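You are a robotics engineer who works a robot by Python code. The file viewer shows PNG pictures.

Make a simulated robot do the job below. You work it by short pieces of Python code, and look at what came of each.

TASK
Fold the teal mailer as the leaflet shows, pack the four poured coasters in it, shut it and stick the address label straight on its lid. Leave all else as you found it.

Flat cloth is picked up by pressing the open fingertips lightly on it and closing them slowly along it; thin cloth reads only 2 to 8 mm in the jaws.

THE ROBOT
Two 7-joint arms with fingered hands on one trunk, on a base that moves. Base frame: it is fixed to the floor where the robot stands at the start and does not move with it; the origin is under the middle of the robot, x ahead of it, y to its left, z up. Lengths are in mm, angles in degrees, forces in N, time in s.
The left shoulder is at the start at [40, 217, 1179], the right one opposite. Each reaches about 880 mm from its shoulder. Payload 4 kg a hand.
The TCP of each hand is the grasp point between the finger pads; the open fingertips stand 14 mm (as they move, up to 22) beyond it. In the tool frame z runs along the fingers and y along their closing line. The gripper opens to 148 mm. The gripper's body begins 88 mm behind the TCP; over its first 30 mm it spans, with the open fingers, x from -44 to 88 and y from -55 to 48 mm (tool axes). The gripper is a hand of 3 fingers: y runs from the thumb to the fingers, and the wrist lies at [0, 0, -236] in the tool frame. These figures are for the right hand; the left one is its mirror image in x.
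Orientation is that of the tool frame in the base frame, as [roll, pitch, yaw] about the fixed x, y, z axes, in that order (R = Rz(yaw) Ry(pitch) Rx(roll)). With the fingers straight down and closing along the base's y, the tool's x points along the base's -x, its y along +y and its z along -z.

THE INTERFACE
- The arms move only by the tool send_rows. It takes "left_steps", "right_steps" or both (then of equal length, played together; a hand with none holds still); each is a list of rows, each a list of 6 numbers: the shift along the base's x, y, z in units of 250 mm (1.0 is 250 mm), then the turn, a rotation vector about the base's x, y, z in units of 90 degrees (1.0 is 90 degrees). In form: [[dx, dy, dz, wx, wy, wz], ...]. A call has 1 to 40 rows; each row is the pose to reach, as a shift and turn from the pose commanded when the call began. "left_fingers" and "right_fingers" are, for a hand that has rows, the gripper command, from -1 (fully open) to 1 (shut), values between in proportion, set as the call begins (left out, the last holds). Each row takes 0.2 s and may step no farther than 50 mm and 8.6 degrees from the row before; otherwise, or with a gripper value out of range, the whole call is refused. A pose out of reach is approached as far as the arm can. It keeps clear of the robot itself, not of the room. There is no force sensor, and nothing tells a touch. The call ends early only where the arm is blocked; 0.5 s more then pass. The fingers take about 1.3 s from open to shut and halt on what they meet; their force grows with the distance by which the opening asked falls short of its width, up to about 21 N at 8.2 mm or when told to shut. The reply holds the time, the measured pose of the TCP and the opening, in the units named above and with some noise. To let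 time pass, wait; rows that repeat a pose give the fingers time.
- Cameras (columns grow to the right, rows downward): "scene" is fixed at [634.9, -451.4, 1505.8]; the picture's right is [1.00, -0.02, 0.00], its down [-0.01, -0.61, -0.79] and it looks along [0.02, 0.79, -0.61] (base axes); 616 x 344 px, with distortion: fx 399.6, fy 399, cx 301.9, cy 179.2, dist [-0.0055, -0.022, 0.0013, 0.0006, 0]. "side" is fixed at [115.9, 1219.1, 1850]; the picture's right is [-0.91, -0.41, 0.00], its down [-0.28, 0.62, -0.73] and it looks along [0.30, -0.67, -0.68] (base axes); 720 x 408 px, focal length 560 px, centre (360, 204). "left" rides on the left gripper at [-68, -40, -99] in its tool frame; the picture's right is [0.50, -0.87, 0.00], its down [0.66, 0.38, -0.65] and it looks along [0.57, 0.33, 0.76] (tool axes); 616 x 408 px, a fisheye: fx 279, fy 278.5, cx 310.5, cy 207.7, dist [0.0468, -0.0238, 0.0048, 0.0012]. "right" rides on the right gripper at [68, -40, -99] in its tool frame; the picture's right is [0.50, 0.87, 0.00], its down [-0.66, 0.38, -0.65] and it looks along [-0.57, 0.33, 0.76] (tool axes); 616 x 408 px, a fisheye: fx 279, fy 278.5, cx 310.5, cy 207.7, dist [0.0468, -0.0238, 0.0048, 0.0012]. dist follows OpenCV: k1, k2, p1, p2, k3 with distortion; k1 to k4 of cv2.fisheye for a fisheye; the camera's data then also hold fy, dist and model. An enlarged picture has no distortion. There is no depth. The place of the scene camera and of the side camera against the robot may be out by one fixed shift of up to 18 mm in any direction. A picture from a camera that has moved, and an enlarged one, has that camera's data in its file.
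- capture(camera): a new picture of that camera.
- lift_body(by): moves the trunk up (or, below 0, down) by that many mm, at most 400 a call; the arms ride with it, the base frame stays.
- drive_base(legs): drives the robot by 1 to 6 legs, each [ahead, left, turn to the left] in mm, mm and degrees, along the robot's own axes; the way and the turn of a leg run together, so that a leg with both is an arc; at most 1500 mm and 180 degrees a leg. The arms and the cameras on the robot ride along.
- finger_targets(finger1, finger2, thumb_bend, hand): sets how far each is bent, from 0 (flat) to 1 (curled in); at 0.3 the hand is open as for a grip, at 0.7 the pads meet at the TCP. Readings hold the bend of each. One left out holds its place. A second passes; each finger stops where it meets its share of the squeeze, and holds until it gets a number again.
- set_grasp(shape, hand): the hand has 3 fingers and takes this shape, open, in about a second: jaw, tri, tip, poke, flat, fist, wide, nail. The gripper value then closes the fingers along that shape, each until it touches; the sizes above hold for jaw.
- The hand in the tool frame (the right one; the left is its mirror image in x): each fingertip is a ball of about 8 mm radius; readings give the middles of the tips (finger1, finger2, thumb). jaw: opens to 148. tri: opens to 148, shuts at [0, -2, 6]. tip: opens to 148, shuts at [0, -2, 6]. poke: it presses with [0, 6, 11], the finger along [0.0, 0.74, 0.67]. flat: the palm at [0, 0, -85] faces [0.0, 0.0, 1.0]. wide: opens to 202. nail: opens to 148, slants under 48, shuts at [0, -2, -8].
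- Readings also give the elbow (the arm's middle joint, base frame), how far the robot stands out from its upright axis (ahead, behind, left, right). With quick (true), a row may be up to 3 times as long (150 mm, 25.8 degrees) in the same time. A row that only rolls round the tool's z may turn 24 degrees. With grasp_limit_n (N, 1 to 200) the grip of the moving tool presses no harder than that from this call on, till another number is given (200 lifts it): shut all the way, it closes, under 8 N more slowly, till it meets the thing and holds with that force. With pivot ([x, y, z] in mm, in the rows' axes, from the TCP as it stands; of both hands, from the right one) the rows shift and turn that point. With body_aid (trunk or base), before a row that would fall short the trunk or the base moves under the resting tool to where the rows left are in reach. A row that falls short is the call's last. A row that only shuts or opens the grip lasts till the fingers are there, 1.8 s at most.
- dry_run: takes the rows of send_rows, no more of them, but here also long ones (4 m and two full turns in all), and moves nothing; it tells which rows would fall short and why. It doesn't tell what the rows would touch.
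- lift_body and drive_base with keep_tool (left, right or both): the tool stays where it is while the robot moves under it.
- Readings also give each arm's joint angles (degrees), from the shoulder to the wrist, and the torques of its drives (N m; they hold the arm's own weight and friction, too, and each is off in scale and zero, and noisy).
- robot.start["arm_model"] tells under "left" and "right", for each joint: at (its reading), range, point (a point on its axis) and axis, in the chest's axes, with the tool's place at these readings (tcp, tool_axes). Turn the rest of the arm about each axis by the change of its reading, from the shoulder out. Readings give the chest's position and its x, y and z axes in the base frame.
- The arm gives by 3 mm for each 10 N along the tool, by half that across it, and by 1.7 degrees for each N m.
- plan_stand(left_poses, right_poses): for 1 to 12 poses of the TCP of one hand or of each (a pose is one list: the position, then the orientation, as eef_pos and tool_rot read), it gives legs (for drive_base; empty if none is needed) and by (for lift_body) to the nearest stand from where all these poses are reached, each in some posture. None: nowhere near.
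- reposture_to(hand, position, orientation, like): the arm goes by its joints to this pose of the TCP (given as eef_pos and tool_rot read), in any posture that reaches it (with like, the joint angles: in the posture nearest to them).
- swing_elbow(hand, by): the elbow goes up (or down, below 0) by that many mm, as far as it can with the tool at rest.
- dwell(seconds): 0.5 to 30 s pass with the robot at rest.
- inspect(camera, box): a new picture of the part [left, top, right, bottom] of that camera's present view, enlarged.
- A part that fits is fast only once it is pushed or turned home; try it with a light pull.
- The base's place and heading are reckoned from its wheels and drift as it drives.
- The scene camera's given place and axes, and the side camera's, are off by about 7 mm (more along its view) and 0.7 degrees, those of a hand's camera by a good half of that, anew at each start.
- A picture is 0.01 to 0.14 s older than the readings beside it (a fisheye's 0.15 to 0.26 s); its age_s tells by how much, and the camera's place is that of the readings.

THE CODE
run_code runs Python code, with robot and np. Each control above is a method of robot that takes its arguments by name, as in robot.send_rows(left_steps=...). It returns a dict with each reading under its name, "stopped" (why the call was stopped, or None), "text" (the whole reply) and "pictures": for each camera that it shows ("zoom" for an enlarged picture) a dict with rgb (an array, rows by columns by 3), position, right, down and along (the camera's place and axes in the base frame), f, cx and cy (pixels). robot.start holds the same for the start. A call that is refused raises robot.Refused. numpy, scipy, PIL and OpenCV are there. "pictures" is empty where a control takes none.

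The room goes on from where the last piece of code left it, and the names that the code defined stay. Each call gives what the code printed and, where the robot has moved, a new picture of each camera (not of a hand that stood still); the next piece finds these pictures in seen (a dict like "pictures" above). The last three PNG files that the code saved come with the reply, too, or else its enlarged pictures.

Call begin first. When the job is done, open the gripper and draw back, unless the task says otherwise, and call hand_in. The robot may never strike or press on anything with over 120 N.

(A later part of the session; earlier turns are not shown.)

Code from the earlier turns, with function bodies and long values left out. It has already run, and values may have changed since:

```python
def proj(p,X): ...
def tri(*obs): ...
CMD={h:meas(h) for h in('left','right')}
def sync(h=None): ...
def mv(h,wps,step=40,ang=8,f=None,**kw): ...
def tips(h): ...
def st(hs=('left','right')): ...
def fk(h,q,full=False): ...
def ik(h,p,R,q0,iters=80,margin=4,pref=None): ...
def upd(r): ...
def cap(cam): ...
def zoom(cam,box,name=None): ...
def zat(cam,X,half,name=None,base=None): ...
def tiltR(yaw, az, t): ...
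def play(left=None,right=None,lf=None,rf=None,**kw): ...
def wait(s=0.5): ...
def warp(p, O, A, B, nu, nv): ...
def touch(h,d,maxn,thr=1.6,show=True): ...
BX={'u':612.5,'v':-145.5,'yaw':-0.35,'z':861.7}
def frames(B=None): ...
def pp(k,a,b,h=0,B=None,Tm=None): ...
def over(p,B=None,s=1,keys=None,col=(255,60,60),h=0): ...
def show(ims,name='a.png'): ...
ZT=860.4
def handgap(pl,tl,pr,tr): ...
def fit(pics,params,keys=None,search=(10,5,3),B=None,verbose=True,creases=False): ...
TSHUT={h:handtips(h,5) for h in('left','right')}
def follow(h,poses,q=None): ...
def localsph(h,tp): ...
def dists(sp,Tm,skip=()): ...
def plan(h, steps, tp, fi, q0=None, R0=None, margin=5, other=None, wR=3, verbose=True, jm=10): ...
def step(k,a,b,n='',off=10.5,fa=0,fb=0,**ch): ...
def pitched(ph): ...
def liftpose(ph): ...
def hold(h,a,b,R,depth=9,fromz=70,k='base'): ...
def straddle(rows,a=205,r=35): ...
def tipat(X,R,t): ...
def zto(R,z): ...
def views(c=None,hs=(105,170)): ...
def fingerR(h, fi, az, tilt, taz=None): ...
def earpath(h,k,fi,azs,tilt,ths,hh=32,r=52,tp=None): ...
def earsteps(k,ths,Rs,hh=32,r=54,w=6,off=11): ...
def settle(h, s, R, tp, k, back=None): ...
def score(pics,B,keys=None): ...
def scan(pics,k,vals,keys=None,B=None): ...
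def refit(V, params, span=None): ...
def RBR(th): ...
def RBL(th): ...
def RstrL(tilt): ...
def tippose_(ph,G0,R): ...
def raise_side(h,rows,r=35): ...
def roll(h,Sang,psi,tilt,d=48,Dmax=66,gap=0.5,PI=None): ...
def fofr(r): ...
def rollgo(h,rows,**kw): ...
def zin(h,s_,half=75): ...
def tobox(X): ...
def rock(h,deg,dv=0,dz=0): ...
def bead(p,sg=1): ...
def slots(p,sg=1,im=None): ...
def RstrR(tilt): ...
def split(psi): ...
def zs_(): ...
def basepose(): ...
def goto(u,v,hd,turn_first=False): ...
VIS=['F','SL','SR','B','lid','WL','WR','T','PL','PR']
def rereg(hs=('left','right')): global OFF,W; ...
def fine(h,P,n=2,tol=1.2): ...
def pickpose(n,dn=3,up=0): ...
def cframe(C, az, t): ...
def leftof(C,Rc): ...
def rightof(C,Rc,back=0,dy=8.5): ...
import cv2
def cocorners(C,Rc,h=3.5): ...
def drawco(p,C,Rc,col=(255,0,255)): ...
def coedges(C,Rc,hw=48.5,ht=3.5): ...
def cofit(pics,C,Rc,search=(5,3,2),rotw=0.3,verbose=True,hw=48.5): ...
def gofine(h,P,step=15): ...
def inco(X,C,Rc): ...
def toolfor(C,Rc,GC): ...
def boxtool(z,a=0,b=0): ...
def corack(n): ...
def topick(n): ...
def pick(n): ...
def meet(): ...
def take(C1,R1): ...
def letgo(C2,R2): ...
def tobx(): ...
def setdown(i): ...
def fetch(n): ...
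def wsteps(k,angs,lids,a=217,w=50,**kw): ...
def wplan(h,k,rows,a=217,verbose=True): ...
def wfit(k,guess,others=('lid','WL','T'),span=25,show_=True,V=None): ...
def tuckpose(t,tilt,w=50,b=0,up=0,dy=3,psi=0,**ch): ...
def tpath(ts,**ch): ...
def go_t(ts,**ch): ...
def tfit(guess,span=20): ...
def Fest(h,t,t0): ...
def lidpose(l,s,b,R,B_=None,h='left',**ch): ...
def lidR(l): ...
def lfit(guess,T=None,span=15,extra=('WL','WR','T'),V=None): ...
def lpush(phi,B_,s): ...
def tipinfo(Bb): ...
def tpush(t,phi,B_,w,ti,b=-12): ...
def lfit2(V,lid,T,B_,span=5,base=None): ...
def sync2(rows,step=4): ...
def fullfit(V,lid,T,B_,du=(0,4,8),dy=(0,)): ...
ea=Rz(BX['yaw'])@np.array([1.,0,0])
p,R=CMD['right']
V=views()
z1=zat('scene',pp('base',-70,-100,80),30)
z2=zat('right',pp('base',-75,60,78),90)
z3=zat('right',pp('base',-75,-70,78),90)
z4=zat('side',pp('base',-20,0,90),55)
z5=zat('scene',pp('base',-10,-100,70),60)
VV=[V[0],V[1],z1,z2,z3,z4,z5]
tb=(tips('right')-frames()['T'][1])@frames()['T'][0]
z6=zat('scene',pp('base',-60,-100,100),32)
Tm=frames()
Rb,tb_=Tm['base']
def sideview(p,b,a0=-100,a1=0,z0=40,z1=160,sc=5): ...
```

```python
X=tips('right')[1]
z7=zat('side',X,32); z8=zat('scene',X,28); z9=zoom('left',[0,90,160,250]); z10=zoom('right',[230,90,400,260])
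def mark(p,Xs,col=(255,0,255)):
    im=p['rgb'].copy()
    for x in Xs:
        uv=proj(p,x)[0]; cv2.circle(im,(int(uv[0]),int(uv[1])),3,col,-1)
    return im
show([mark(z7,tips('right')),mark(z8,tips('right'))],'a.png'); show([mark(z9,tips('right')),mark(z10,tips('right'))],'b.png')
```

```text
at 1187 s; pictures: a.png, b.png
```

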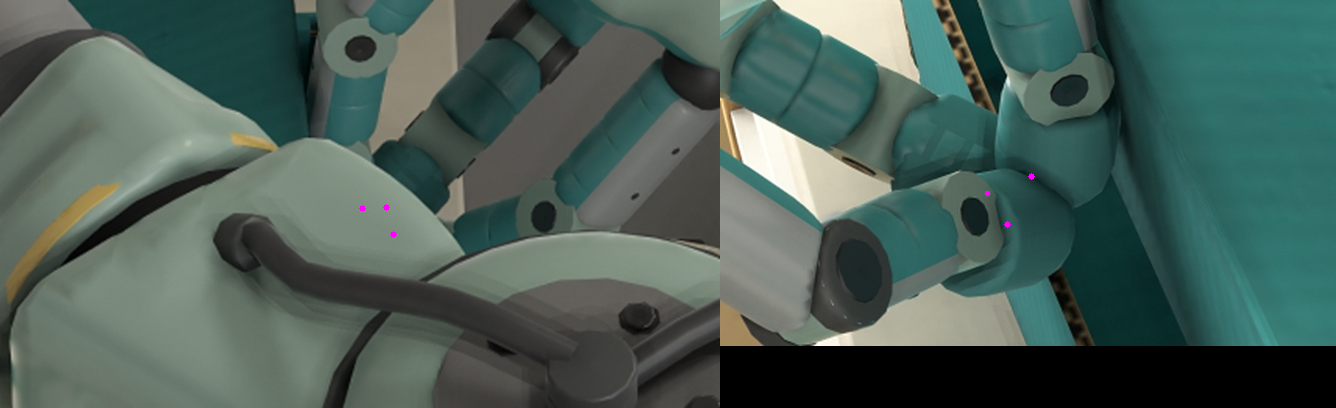

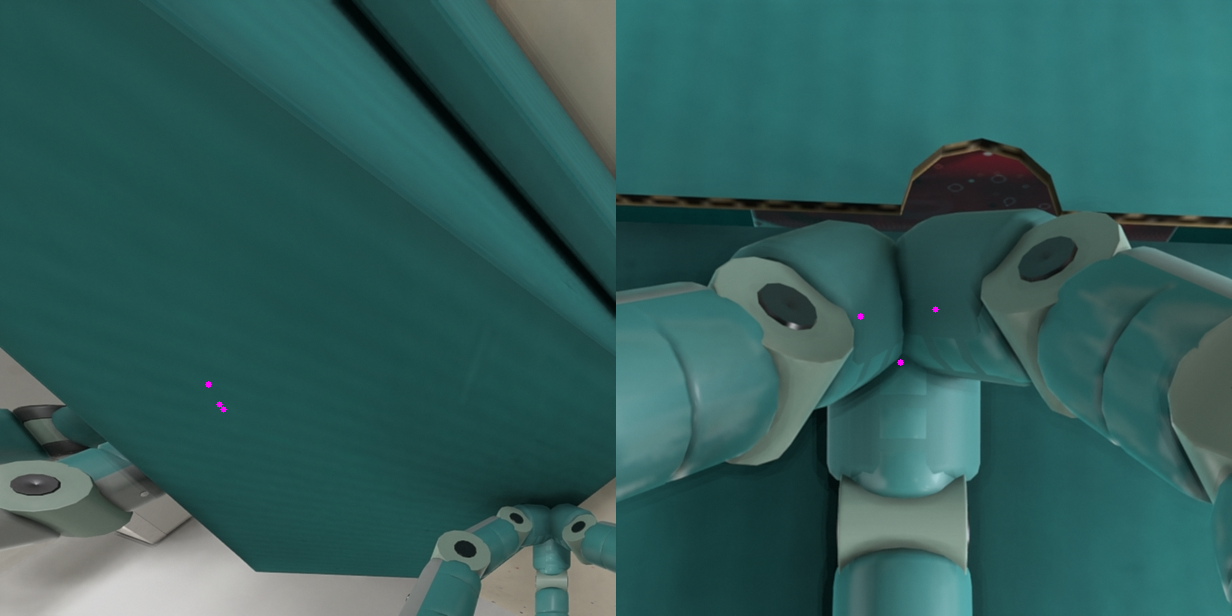

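```python
p,R=CMD['right']
mv('right',[(p-ea*3+[0,0,-3],R),(p-ea*8+[0,0,-5.5],R)],step=2); st()
z5=zat('scene',pp('base',-40,-100,85),45); z10=zoom('right',[150,30,470,300])
show([sideview(z5,-102),z10],'a.png')
```

```text
left [636.6 -34.7 956.4] [160.3  -5.3 -20.5] err [1.4 0.4 6.2] 0.3 gap 0.2 bend [0.71, 0.71, 0.71] J [  78   26  -73   85  122 -102  -24] elb [ 460  257 1140]
   tips [[631.2, -37.2, 951.7], [641.9, -40.9, 953.1], [638.7, -30.8, 950.0]]
right [479.3 -86.  950.5] [162.8  29.6 150.4] err [-0.9 -0.9  0.4] 0.3 gap 0.1 bend [0.71, 0.71, 0.7] J [ 102    2 -113  135   91 -107  107] elb [ 487 -299 1269]
   tips [[479.6, -80.7, 943.7], [486.5, -85.1, 948.4], [480.5, -90.8, 944.5]]
at 1189 s; pictures: scene, right, side, a.png
```

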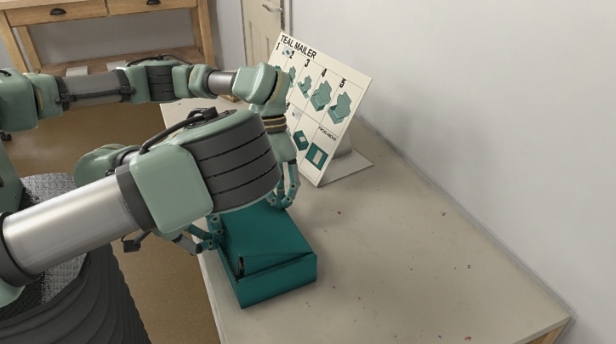

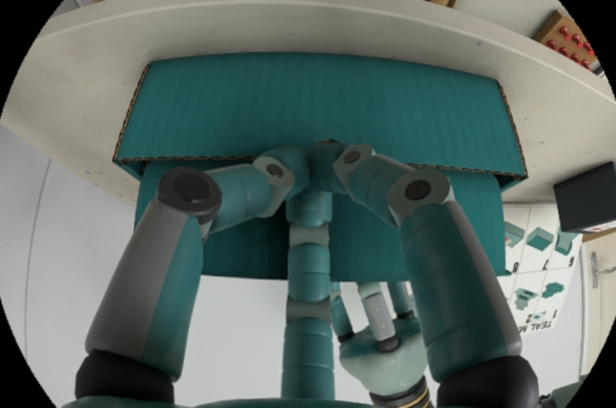

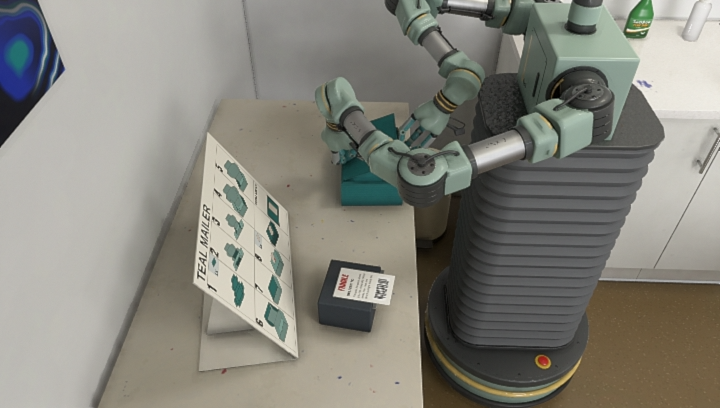

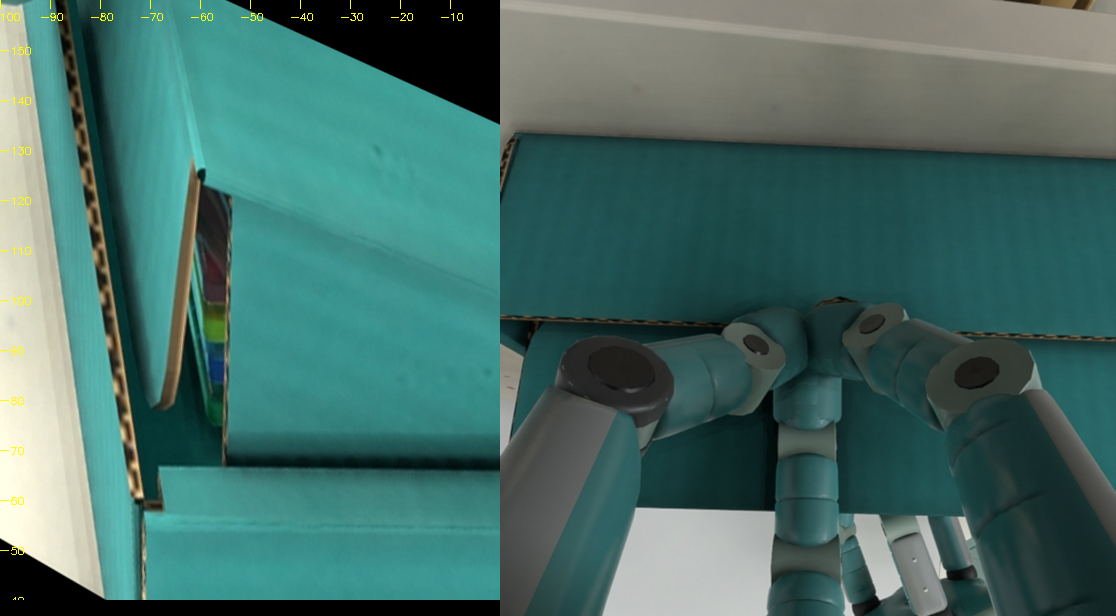

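```python
BX.update(u=567,v=-70.8,yaw=2.7,lid=69,B=91,T=101)
R=CMD['left'][1]; n=frames()['lid'][0][:,2]; p=CMD['left'][0]
Pl,_=lidpose(69,95,45,R); print(handgap((Pl[0]-n*6,R),TSHUT['left'],CMD['right'],TSHUT['right']))
mv('left',[(p-n*16,R)],step=5); mv('left',[(Pl[0]-n*12,R)],step=20)
z5=zat('scene',pp('base',-40,-100,85),45); a1=sideview(z5,-102)
mv('left',[(Pl[0]-n*3,R)],step=4); st()
p,Rr_=CMD['right']; mv('right',[(p-ea*12+[0,0,3],Rr_)],step=3); wait(0.5)
z5=zat('scene',pp('base',-40,-100,85),45); a2=sideview(z5,-102)
show([a1,a2],'a.png')
```

```text
(57, '1P', '2P')
left [554.4 -23.1 988.3] [160.2  -5.3 -20.5] err [-1.4  1.1  1.9] 0.4 gap 0.2 bend [0.71, 0.71, 0.71] J [  81   35  -75  107  125 -100  -10] elb [ 441  306 1159]
   tips [[549.0, -25.6, 983.6], [559.3, -28.0, 984.5], [556.5, -19.3, 981.9]]
right [478.6 -85.6 950.8] [162.9  29.5 150.5] err [-1.6 -0.5  0.7] 0.4 gap 0.1 bend [0.71, 0.71, 0.7] J [ 102    2 -113  135   91 -107  106] elb [ 485 -298 1264]
   tips [[478.8, -80.4, 944.0], [485.8, -84.7, 948.7], [479.8, -90.4, 944.8]]
at 1194 s; pictures: scene, right, left, side, a.png
```

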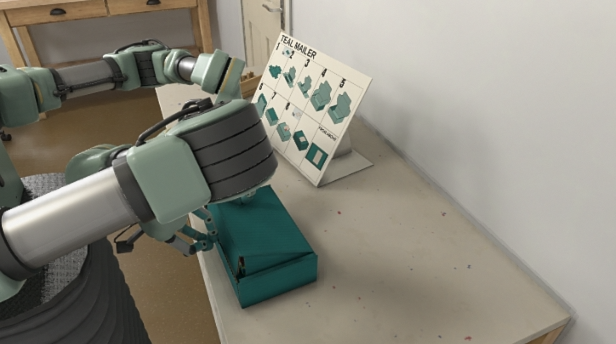

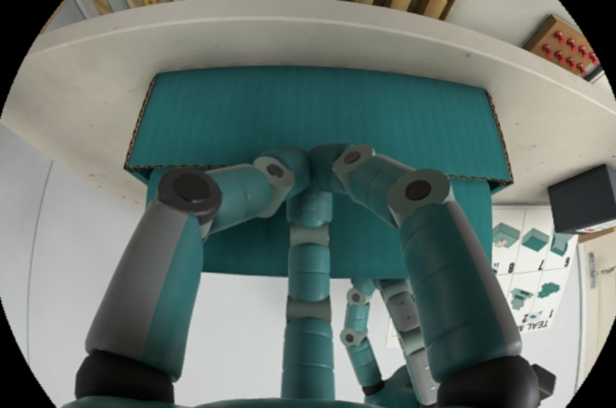

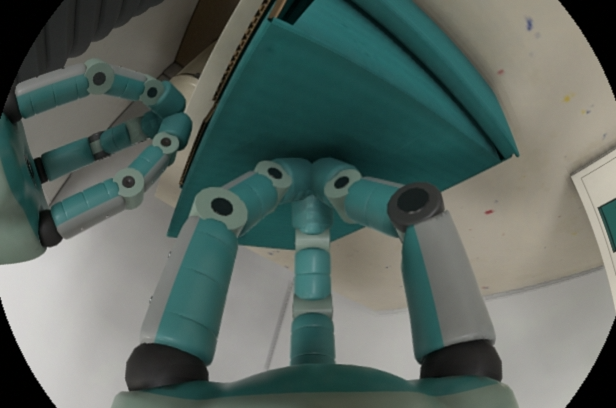

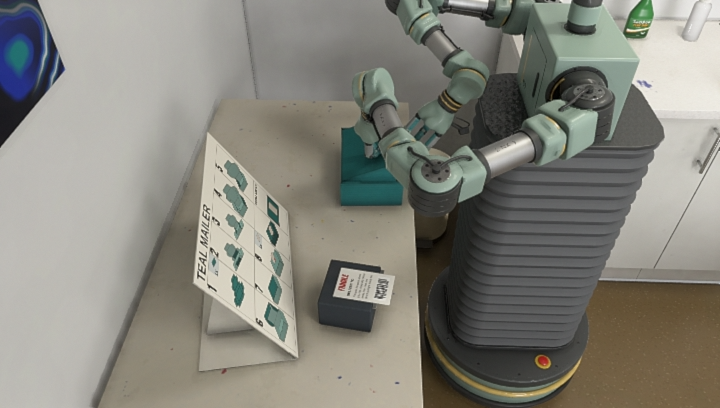

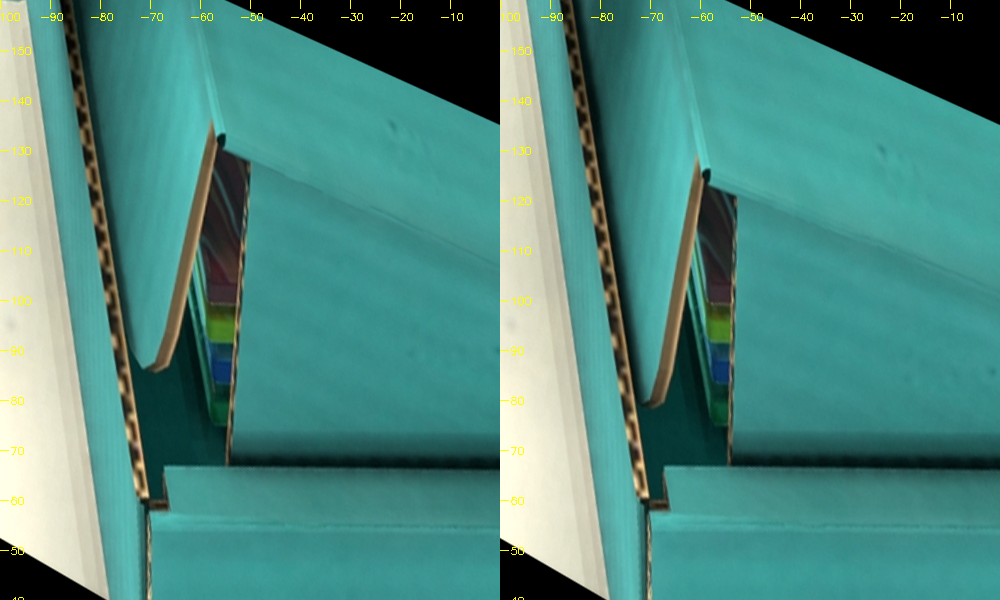

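```python
p,Rr_=CMD['right']; mv('right',[(p-ea*20+[0,-15,25],Rr_),((450,-240,1030),tiltR(-15,45,25))],step=25); play(right=[CMD['right']]*2,rf=-1)
BX['u']+=2.5; R=CMD['left'][1]
LW=[]
for phi,s in[(16,100),(12,105),(8,110),(4,113)]:
    P,_=lidpose(90-phi,s,35,R,90); LW.append((P[0]+[0,0,3],R))
mv('left',LW,step=4); st('left')
touch('left',[0,0,-2],10,thr=4.5); st('left')
V=views(); z5=zat('scene',pp('base',0,-30,60),70); z4=zat('side',pp('base',0,30,60),60); show([z5,z4],'b.png'); show(V[:2],'a.png')
```

```text
NOTE: right hand out of reach, approached as far as the arm can: row 3 (row 3: joint 4 at its end (1 is at the shoulder); short by 13.0 mm and 2.0 degrees)
SHORT; resync
left [533.4 -34.8 963.2] [160.3  -5.2 -20.5] err [0.9 0.7 0.3] 0.3 gap 0.2 bend [0.71, 0.71, 0.7] J [ 78  35 -76 112 120 -97  -6] elb [ 440  307 1142]
   tips [[527.9, -38.4, 958.8], [537.8, -41.5, 959.2], [534.7, -31.4, 956.7]]
[532.5 -35.5 960.9] meas [532.3 -33.  961.9] F 0 tips z [957.5 957.9 955.4]
[532.5 -35.5 958.9] meas [532.7 -33.5 958.6] F -0.6 tips z [954.2 954.6 952.1]
[532.5 -35.5 956.9] meas [532.1 -33.1 957.4] F -0.6 tips z [953.  953.4 950.9]
[532.5 -35.5 954.9] meas [533.  -34.1 954.2] F -0.4 tips z [949.8 950.2 947.7]
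[532.5 -35.5 952.9] meas [531.4 -34.2 954.7] F -0.6 tips z [950.3 950.7 948.2]
[532.5 -35.5 950.9] meas [533.  -33.9 952.7] F -0.8 tips z [948.3 948.7 946.2]
[532.5 -35.5 948.9] meas [531.8 -33.7 951.3] F -0.5 tips z [946.9 947.3 944.8]
[532.5 -35.5 946.9] meas [533.7 -34.6 948. ] F 0.1 tips z [943.6 944.  941.5]
[532.5 -35.5 944.9] meas [534.  -34.3 947.6] F 2.1 tips z [943.2 943.6 941.9]
[532.5 -35.5 942.9] meas [532.1 -32.9 947.5] F 6.6 tips z [943.1 943.5 941.8]
left [532.1 -32.9 947.5] [160.3  -5.3 -20.6] err [-0.4  2.5  4.6] 0.3 gap 0.2 bend [0.71, 0.71, 0.72] J [ 76  35 -76 112 117 -96  -8] elb [ 437  306 1131]
   tips [[526.5, -36.6, 943.1], [536.5, -39.6, 943.5], [533.8, -29.8, 941.8]]
at 1206 s; pictures: scene, right, left, side, b.png, a.png
```

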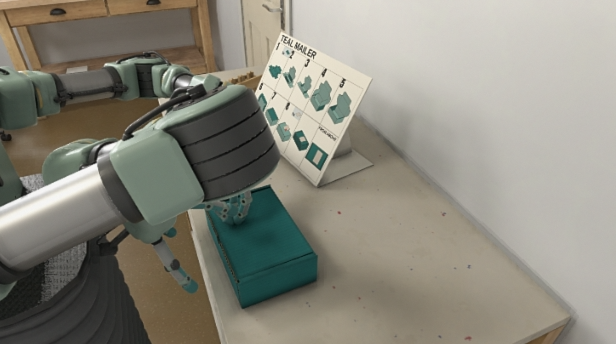

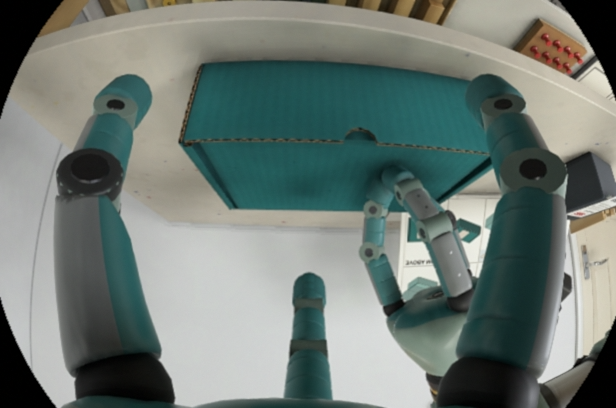

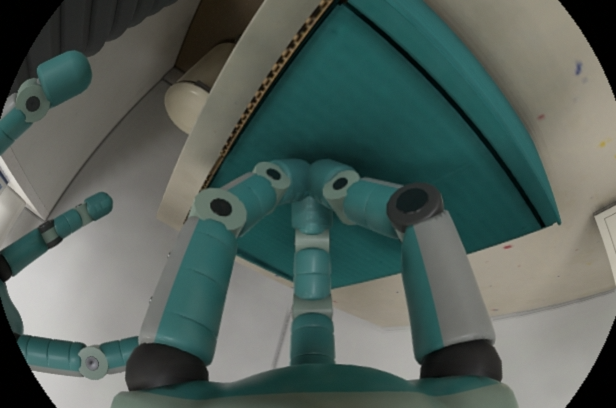

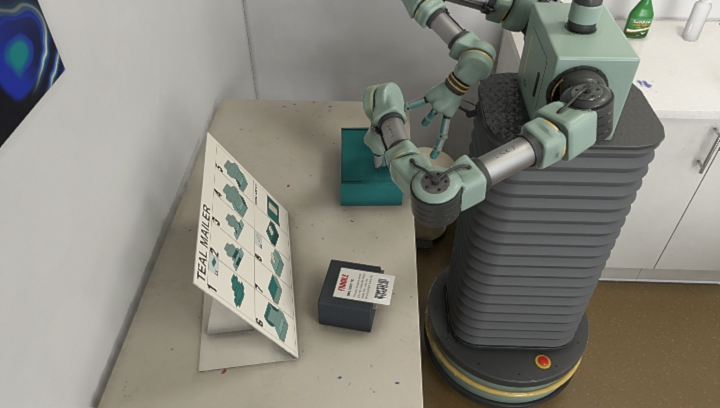

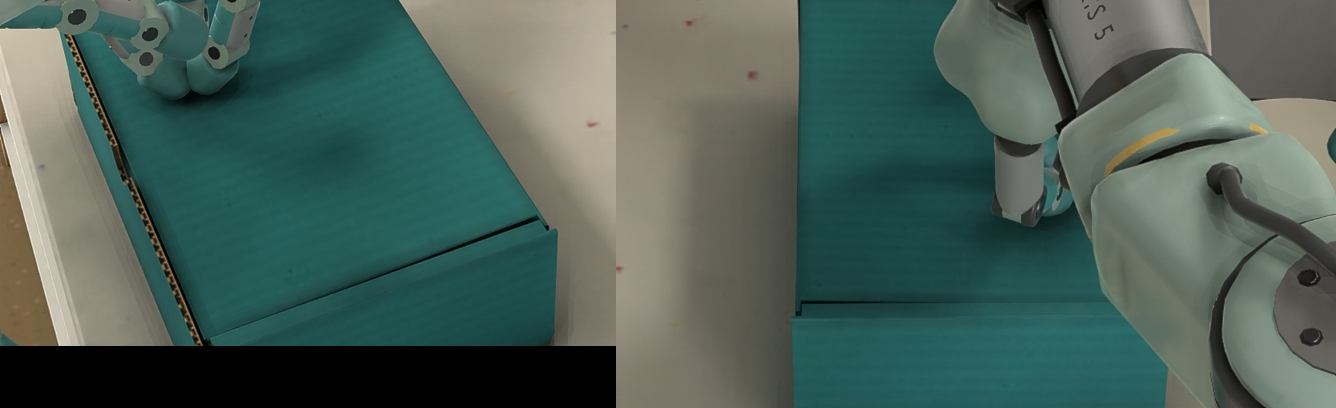

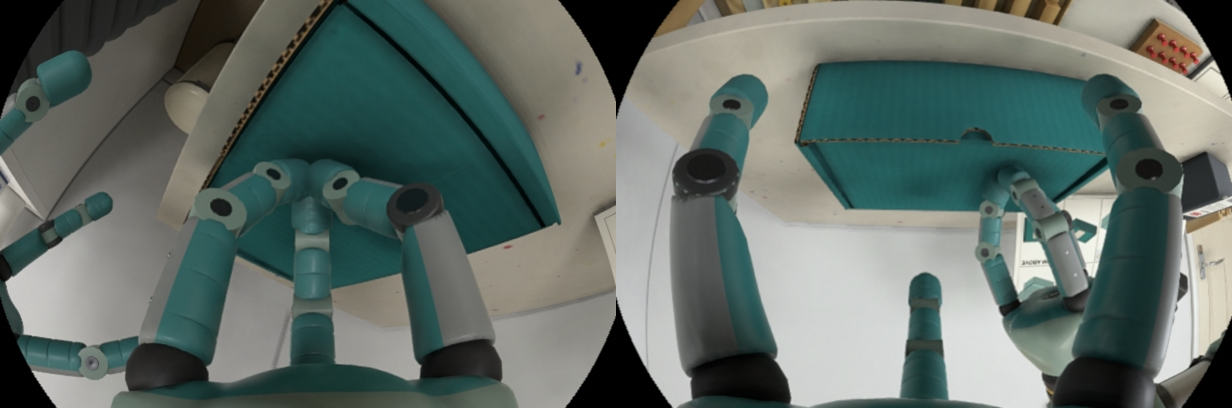

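```python
st('right'); p,R=CMD['left']
mv('left',[(p+[0,0,14],R)],step=2); wait(1.0); 
mv('left',[(p+[0,0,45],R)],step=6); wait(3)
V=views(); z5=zat('scene',pp('base',0,-30,60),70); z4=zat('side',pp('base',0,30,60),60); z6=zoom('right',[170,40,500,260]); show([z5,z4],'b.png'); show([z6],'a.png')
```

```text
right [ 448.  -111.4  982.4] [162.4  28.  151.3] err [-0.3 -0.2 -0.1] 0.1 gap 147.4 bend [0.3, 0.3, 0.3] J [ 108    5 -110  144   95 -107  111] elb [ 476 -319 1304]
   tips [[409.8, -44.3, 954.1], [520.0, -104.6, 1020.8], [424.3, -185.3, 956.2]]
at 1214 s; pictures: scene, left, side, b.png, a.png
```

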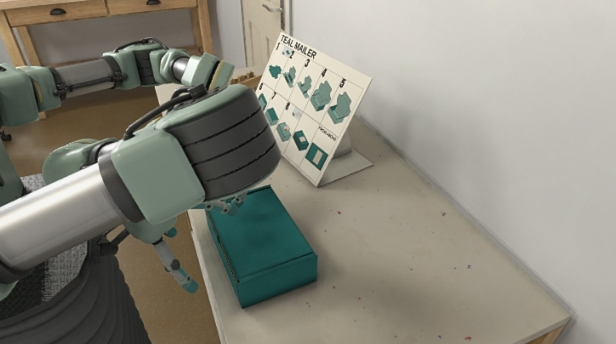

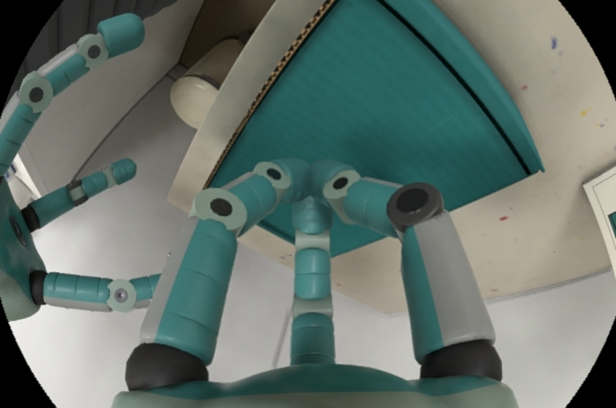

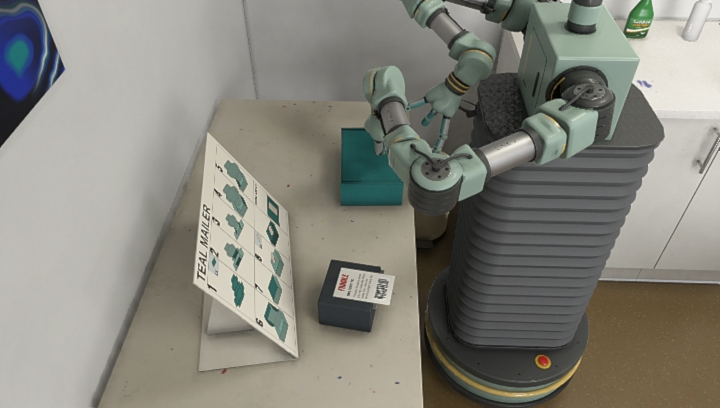

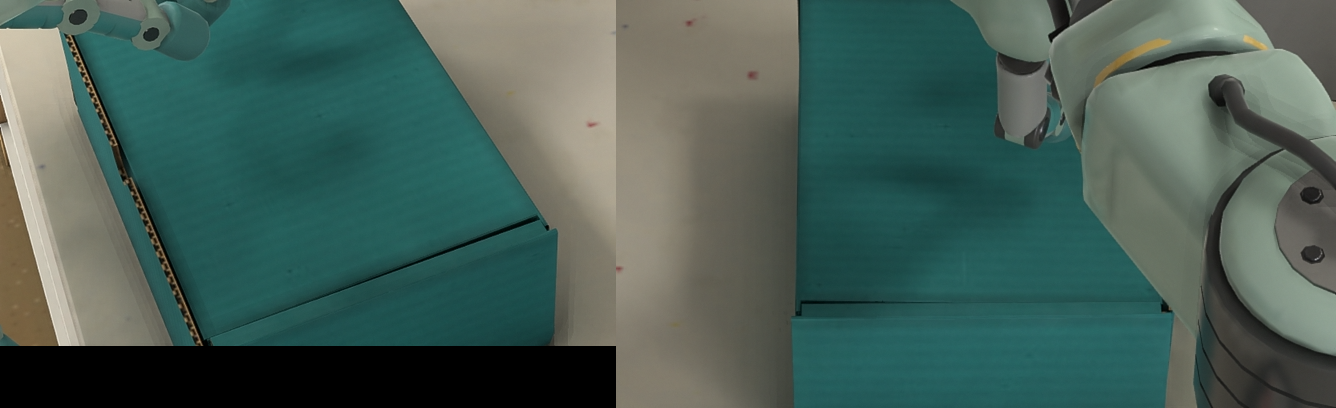

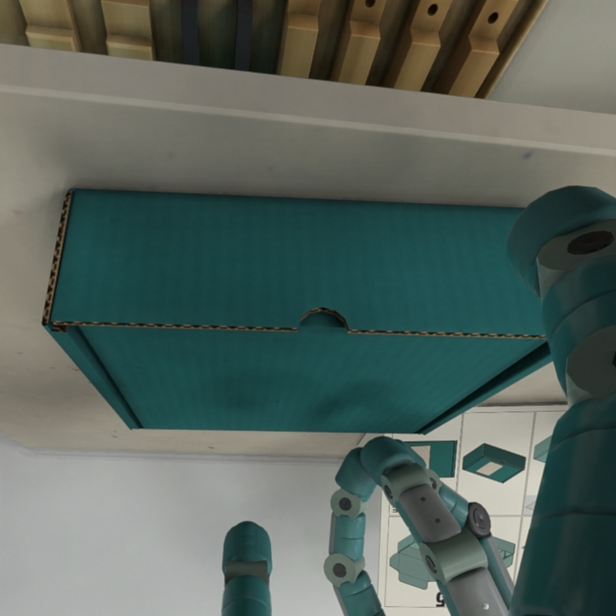

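```python
p,R=CMD['right']; mv('right',[((470,-170,1030),tiltR(-20,20,22)),((490,-290,1060),tiltR(-15,60,15))],step=25)
p,R=CMD['left']; mv('left',[(p+[0,20,40],R),((560,170,1050),tiltR(-175,-10,25))],step=30,f=-1); wait(1); st()
L=cap('left'); 
BLr=np.array([777,85,ZT]); BLl=np.array([701,504,ZT]); TLr=np.array([928,112,1124.]); 
ex=(BLr-BLl)/np.linalg.norm(BLr-BLl); ey=(TLr-BLr)/np.linalg.norm(TLr-BLr)
zl=zat('left',BLr-ex*90+ey*70,95); zs=zat('side',BLr-ex*110+ey*80,55)
im,_=warp(zl,BLr-ex*200+ey*150,-ey/4,ex/4,600,820); im2,_=warp(zs,BLr-ex*200+ey*150,-ey/4,ex/4,600,820)
show([im],'a.png'); show([im2],'b.png'); show([L],'c.png')
```

```text
left [ 559.6  170.2 1047.8] [173.  -24.2   6.5] err [-0.4  0.2 -2.2] 0.2 gap 147.6 bend [0.3, 0.3, 0.3] J [  91   62  -77  129  111 -105   15] elb [ 326  430 1207]
   tips [[500.6, 121.9, 1017.9], [629.1, 136.8, 1075.9], [556.8, 251.2, 1033.2]]
right [ 491.2 -289.3 1061.6] [165.2   4.2 164.5] err [1.2 0.7 1.6] 0.5 gap 147.4 bend [0.3, 0.3, 0.3] J [107  56 -92 129 130 -95  26] elb [ 343 -599 1264]
   tips [[433.3, -230.9, 1060.2], [570.0, -268.8, 1070.6], [472.9, -364.7, 1035.5]]
at 1220 s; pictures: scene, right, left, side, a.png, b.png, c.png
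```

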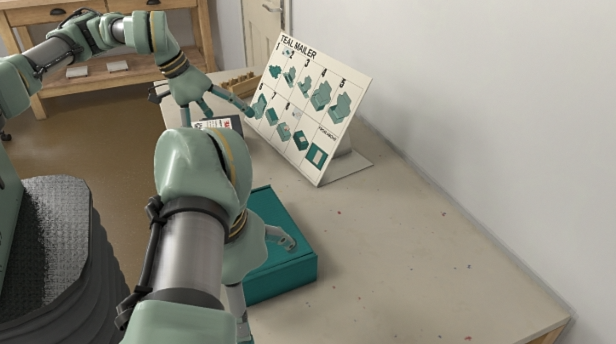

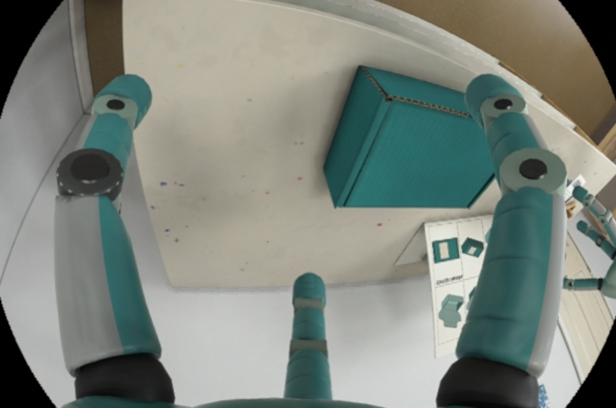

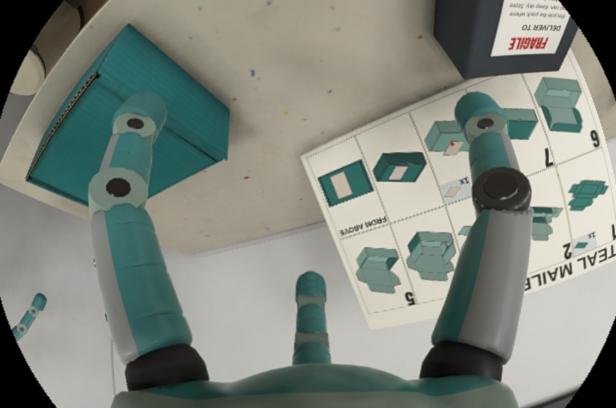

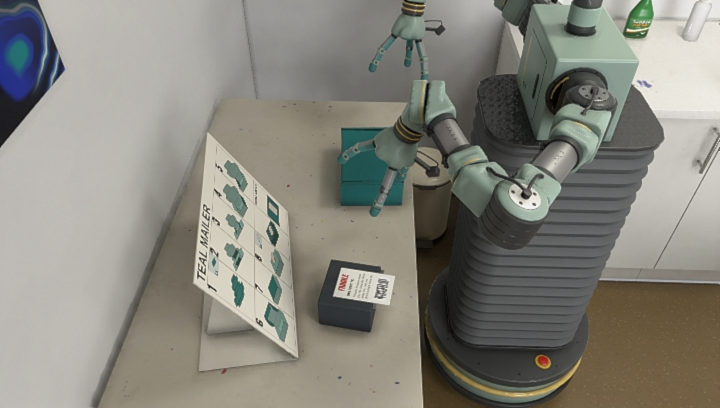

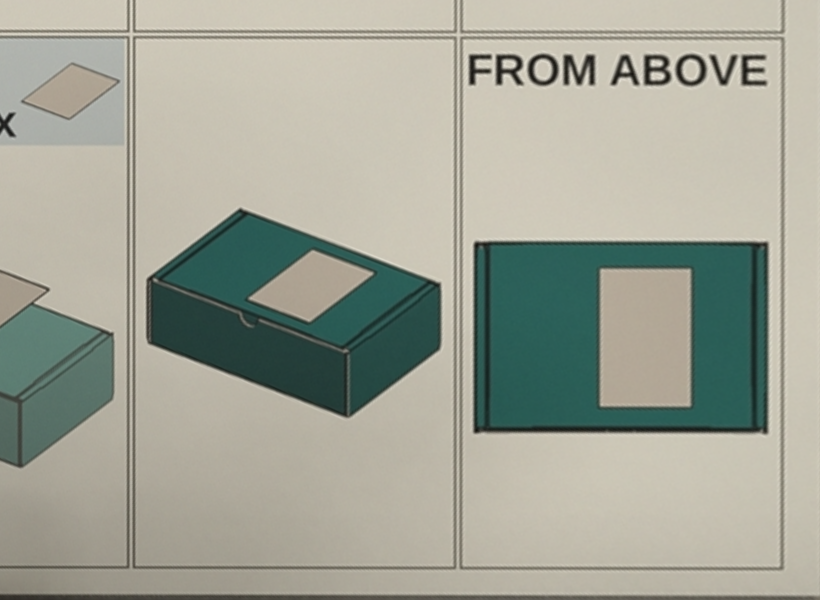

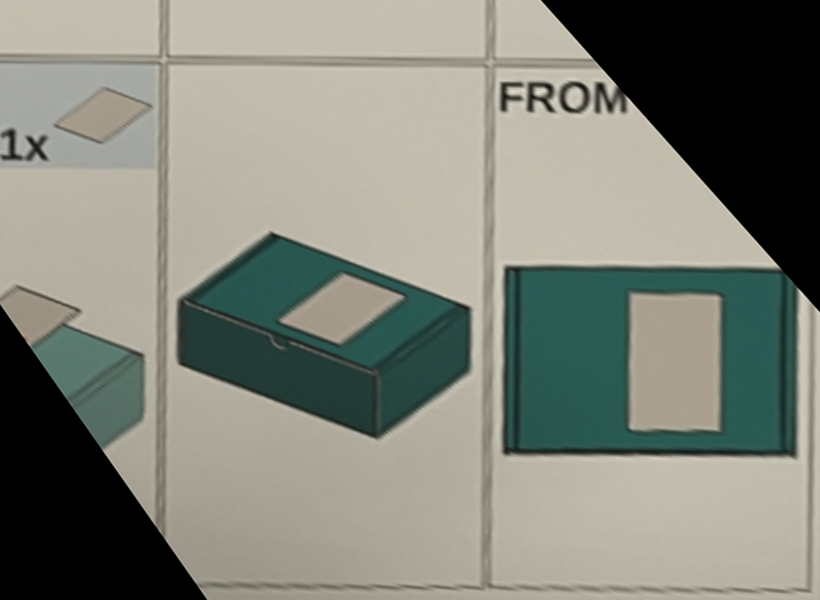

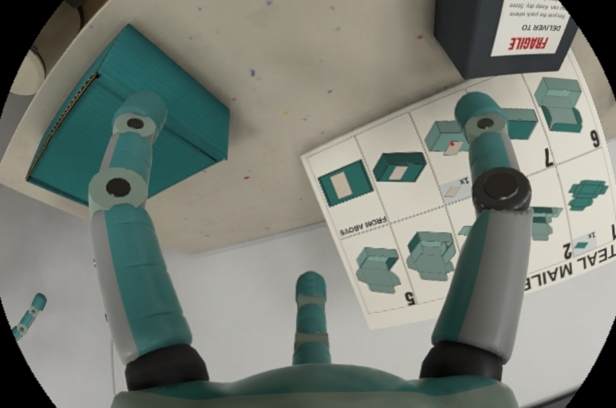

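```python
mv('left',[((530,330,1050),tiltR(-170,0,12))]); wait(0.6)
La=cap('left'); za=zat('left',[575,358,936],120)
mv('left',[((490,400,1015),tiltR(-200,-10,35))]); wait(0.6); st('left')
Lb=cap('left'); zb=zat('left',[565,358,930],120)
show([za,zb],'a.png')
```

```text
left [ 490.1  402.  1014. ] [-173.1  -34.4  -22. ] err [ 0.1  2.  -1. ] 0.2 gap 147.6 bend [0.3, 0.3, 0.3] J [ 80 102 -81 121 103 -64 -72] elb [  80  485 1214]
   tips [[426.8, 384.6, 965.1], [535.4, 341.1, 1045.1], [518.7, 479.1, 1017.2]]
at 1224 s; pictures: scene, left, side, a.png
```

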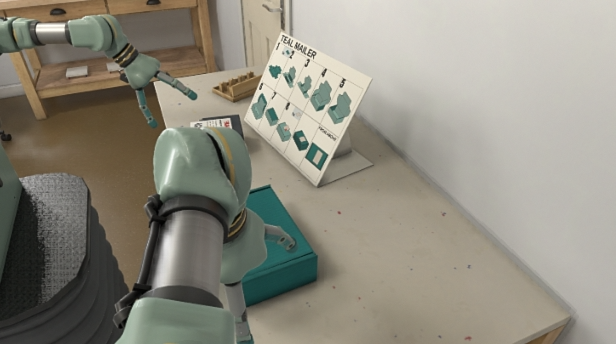

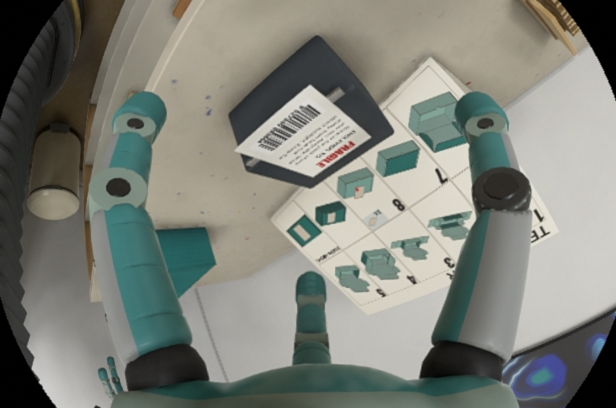

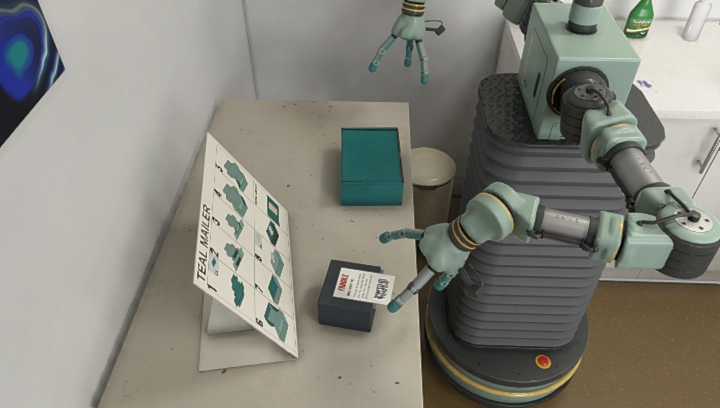

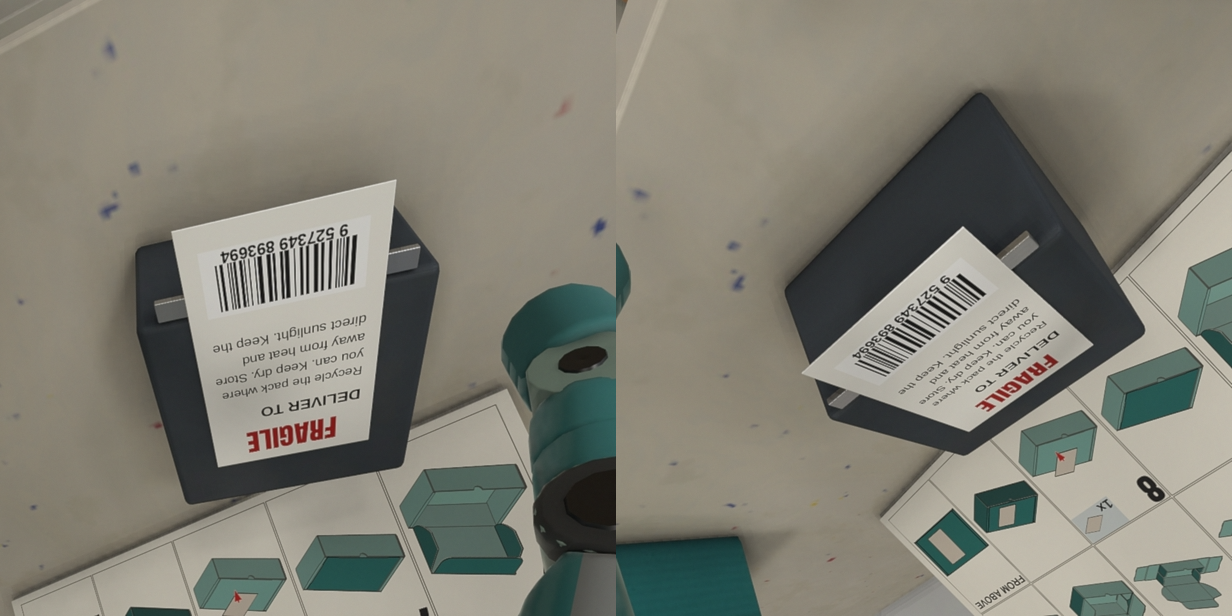

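```python
ca=[(171.5,231),(396,180),(369,439.5),(218,466.5)]; cb=[(802-616,375),(962.5-616,226.5),(1093-616,345),(967-616,431)]
LC=[]
for a,b in zip(ca,cb):
    X,e=tri((za,a),(zb,b)); print(X.round(1),e); LC.append(X)
LC=np.array(LC); print([round(np.linalg.norm(LC[i]-LC[(i+1)%4]),1) for i in range(4)])
for nm,a,b in[('bar R top front',(154,305),(827-616,400)),('bar L top front',(418,249),(1031-616,236)),('bar L bottom',(419,243),(1024-616,231))]:
    print(nm,tri((za,a),(zb,b)))
zs=zat('side',[575,358,936],50); show([mark(zs,LC)],'a.png')
d=(LC[2]+LC[3]-LC[0]-LC[1]); print('az',np.degrees(np.arctan2(d[1],d[0])))
Pk=np.array([527,368,936.]); Pl=np.array([520,-92,965.])
for du in(0,80,120):
  for nm,X,R in[('pick',Pk,tiltR(90-9,-9,90)),('place',Pl,tiltR(93,3,74))]:
    for q0 in([72,15,-99,132,30,-136,-40],[60,60,-70,120,60,-70,-40],[20,20,0,90,0,-30,0],[20,20,-20,110,-60,60,60]):
        q,e,ea_=ik('left',X+[du,0,0],R,q0,iters=120,margin=8,pref=q0)
        if e<1 and ea_<1: print(du,nm,np.round(q).astype(int),'elb',(fk('left',q,True)[2][3]-[du,0,0]).round())
```

```text
[509.  338.4 937.2] [0.7, 0.7]
[521.8 412.7 935.8] [0.5, 0.5]
[633.3 394.4 936.6] [0.4, 0.4]
[621.1 319.3 935.7] [0.2, 0.2]
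[np.float64(75.4), np.float64(113.1), np.float64(76.1), np.float64(113.8)]
bar R top front (array([532.7, 321.6, 932.1]), [0.3, 0.3])
bar L top front (array([548.8, 420.3, 934.3]), [1.0, 1.0])
bar L bottom (array([546.6, 420.4, 933.4]), [0.2, 0.2])
az -9.505495451151075
0 pick [  62   87 -121  110  -66  -69   -2] elb [ 158.  483. 1167.]
0 pick [ 38  87 -96 110 -67 -67  -3] elb [ 152.  483. 1164.]
0 pick [-29  39  24 110 -57  16 -86] elb [ 18. 362. 948.]
0 pick [ -36   54   14  110 -126  -15    7] elb [  27.  420. 1015.]
0 place [  38    8  -84  132   27 -156  -48] elb [352. 144. 914.]
0 place [  35    8  -81  132   20 -150  -56] elb [338. 141. 904.]
0 place [  16    2  -64  132  -12 -117  -96] elb [239. 106. 853.]
80 pick [  83   76 -139  101  -59  -68    1] elb [ 149.  470. 1166.]
80 pick [ 50  80 -98 101 -67 -56  -5] elb [ 115.  474. 1139.]
80 pick [-14  45  11 101 -58  11 -81] elb [ 16. 383. 948.]
80 pick [ -15   56    0  101 -122  -11    2] elb [ 22. 424. 998.]
80 place [  56   12  -91  121   38 -145  -37] elb [347. 169. 999.]
80 place [  50   12  -84  121   28 -138  -50] elb [325. 167. 968.]
80 place [  27    5  -59  121   -2 -112  -92] elb [225. 123. 882.]
120 pick [  84   71 -139   95  -56  -67    4] elb [ 142.  458. 1164.]
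120 pick [  57   75 -102   95  -67  -53   -4] elb [ 103.  466. 1131.]
120 pick [ -5  46   4  95 -57  10 -81] elb [ 16. 385. 948.]
120 pick [  -4   57   -9   95 -121  -11    2] elb [ 22. 424. 997.]
120 place [  64   13  -95  115   38 -134  -37] elb [ 329.  173. 1038.]
120 place [  57   13  -87  115   30 -130  -48] elb [ 309.  174. 1003.]
120 place [  32    6  -58  115    1 -108  -90] elb [213. 129. 899.]
at 1224 s; pictures: a.png
```

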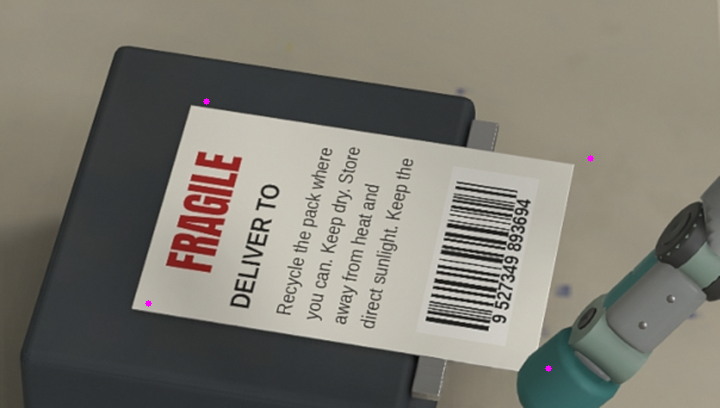

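```python
mv('left',[((520,330,1060),tiltR(-180,-10,15))])
upd(robot.drive_base(legs=[[-110,0,0]])); sync(); print(np.round(basepose(),1)); st()
mv('right',[((520,-150,1060),tiltR(-20,30,15))],step=30); mv('left',[((520,110,1060),tiltR(-165,-45,15))],step=30); wait(0.6)
V=views(c=[570,-71,900],hs=(70,90)); BX.update(u=569,v=-70.8,yaw=2.7,lid=91.5,B=90,T=88,WL=90,WR=90)
KV=['F','SL','SR','B','lid','PL','PR']
Vh=V[:2]+[zat('right',[569,-71,930],150),zat('left',[569,-71,930],130)]
Bf=dict(BX); fit(V[2:],['u','v','yaw','lid','B'],keys=KV,B=Bf,search=(8,5,3))
for vv in(Vh[0::3],Vh[1:3]): fit(vv,['u','v','yaw'],keys=KV,B=dict(BX),search=(10,6,4,3))
fit(Vh,['u','v','yaw','lid','B'],keys=KV,search=(10,6,4,3))
show([over(Vh[3]),over(Vh[2])],'a.png'); show([over(V[2]),over(V[3])],'b.png')
```

```text
[-18.6 -98.3   0.1]
left [ 415.9  333.  1057.2] [177.2 -14.6   0.4] err [0. 0. 0.] 0.0 gap 147.6 bend [0.3, 0.3, 0.3] J [  86   79  -68  114  128 -114  -18] elb [ 120  478 1204]
   tips [[348.8, 291.3, 1035.5], [486.0, 292.7, 1071.1], [417.7, 414.7, 1047.5]]
right [ 385.8 -286.6 1059.9] [165.5   4.  164.6] err [0. 0. 0.] 0.0 gap 147.4 bend [0.3, 0.3, 0.3] J [107  56 -92 128 130 -94  26] elb [ 238 -594 1264]
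   tips [[327.8, -228.3, 1058.5], [464.5, -265.9, 1068.5], [367.5, -362.2, 1034.2]]
{'u': 570.9, 'v': -70.0, 'yaw': 2.4, 'lid': 91.5, 'B': 90.0} inl {'F': (14, 14), 'SL': (20, 20), 'SR': (24, 24)}
{'u': 568.6, 'v': -69.3, 'yaw': 2.6} inl {'F': (70, 72), 'SL': (54, 55), 'SR': (28, 28)}
{'u': 568.1, 'v': -72.6, 'yaw': 3.0} inl {'F': (87, 87), 'SL': (28, 28), 'SR': (28, 28)}
{'u': 568.3, 'v': -69.4, 'yaw': 2.7, 'lid': 91.5, 'B': 90.0} inl {'F': (156, 157), 'SL': (83, 83), 'SR': (56, 56)}
at 1233 s; pictures: scene, right, left, side, a.png, b.png
```

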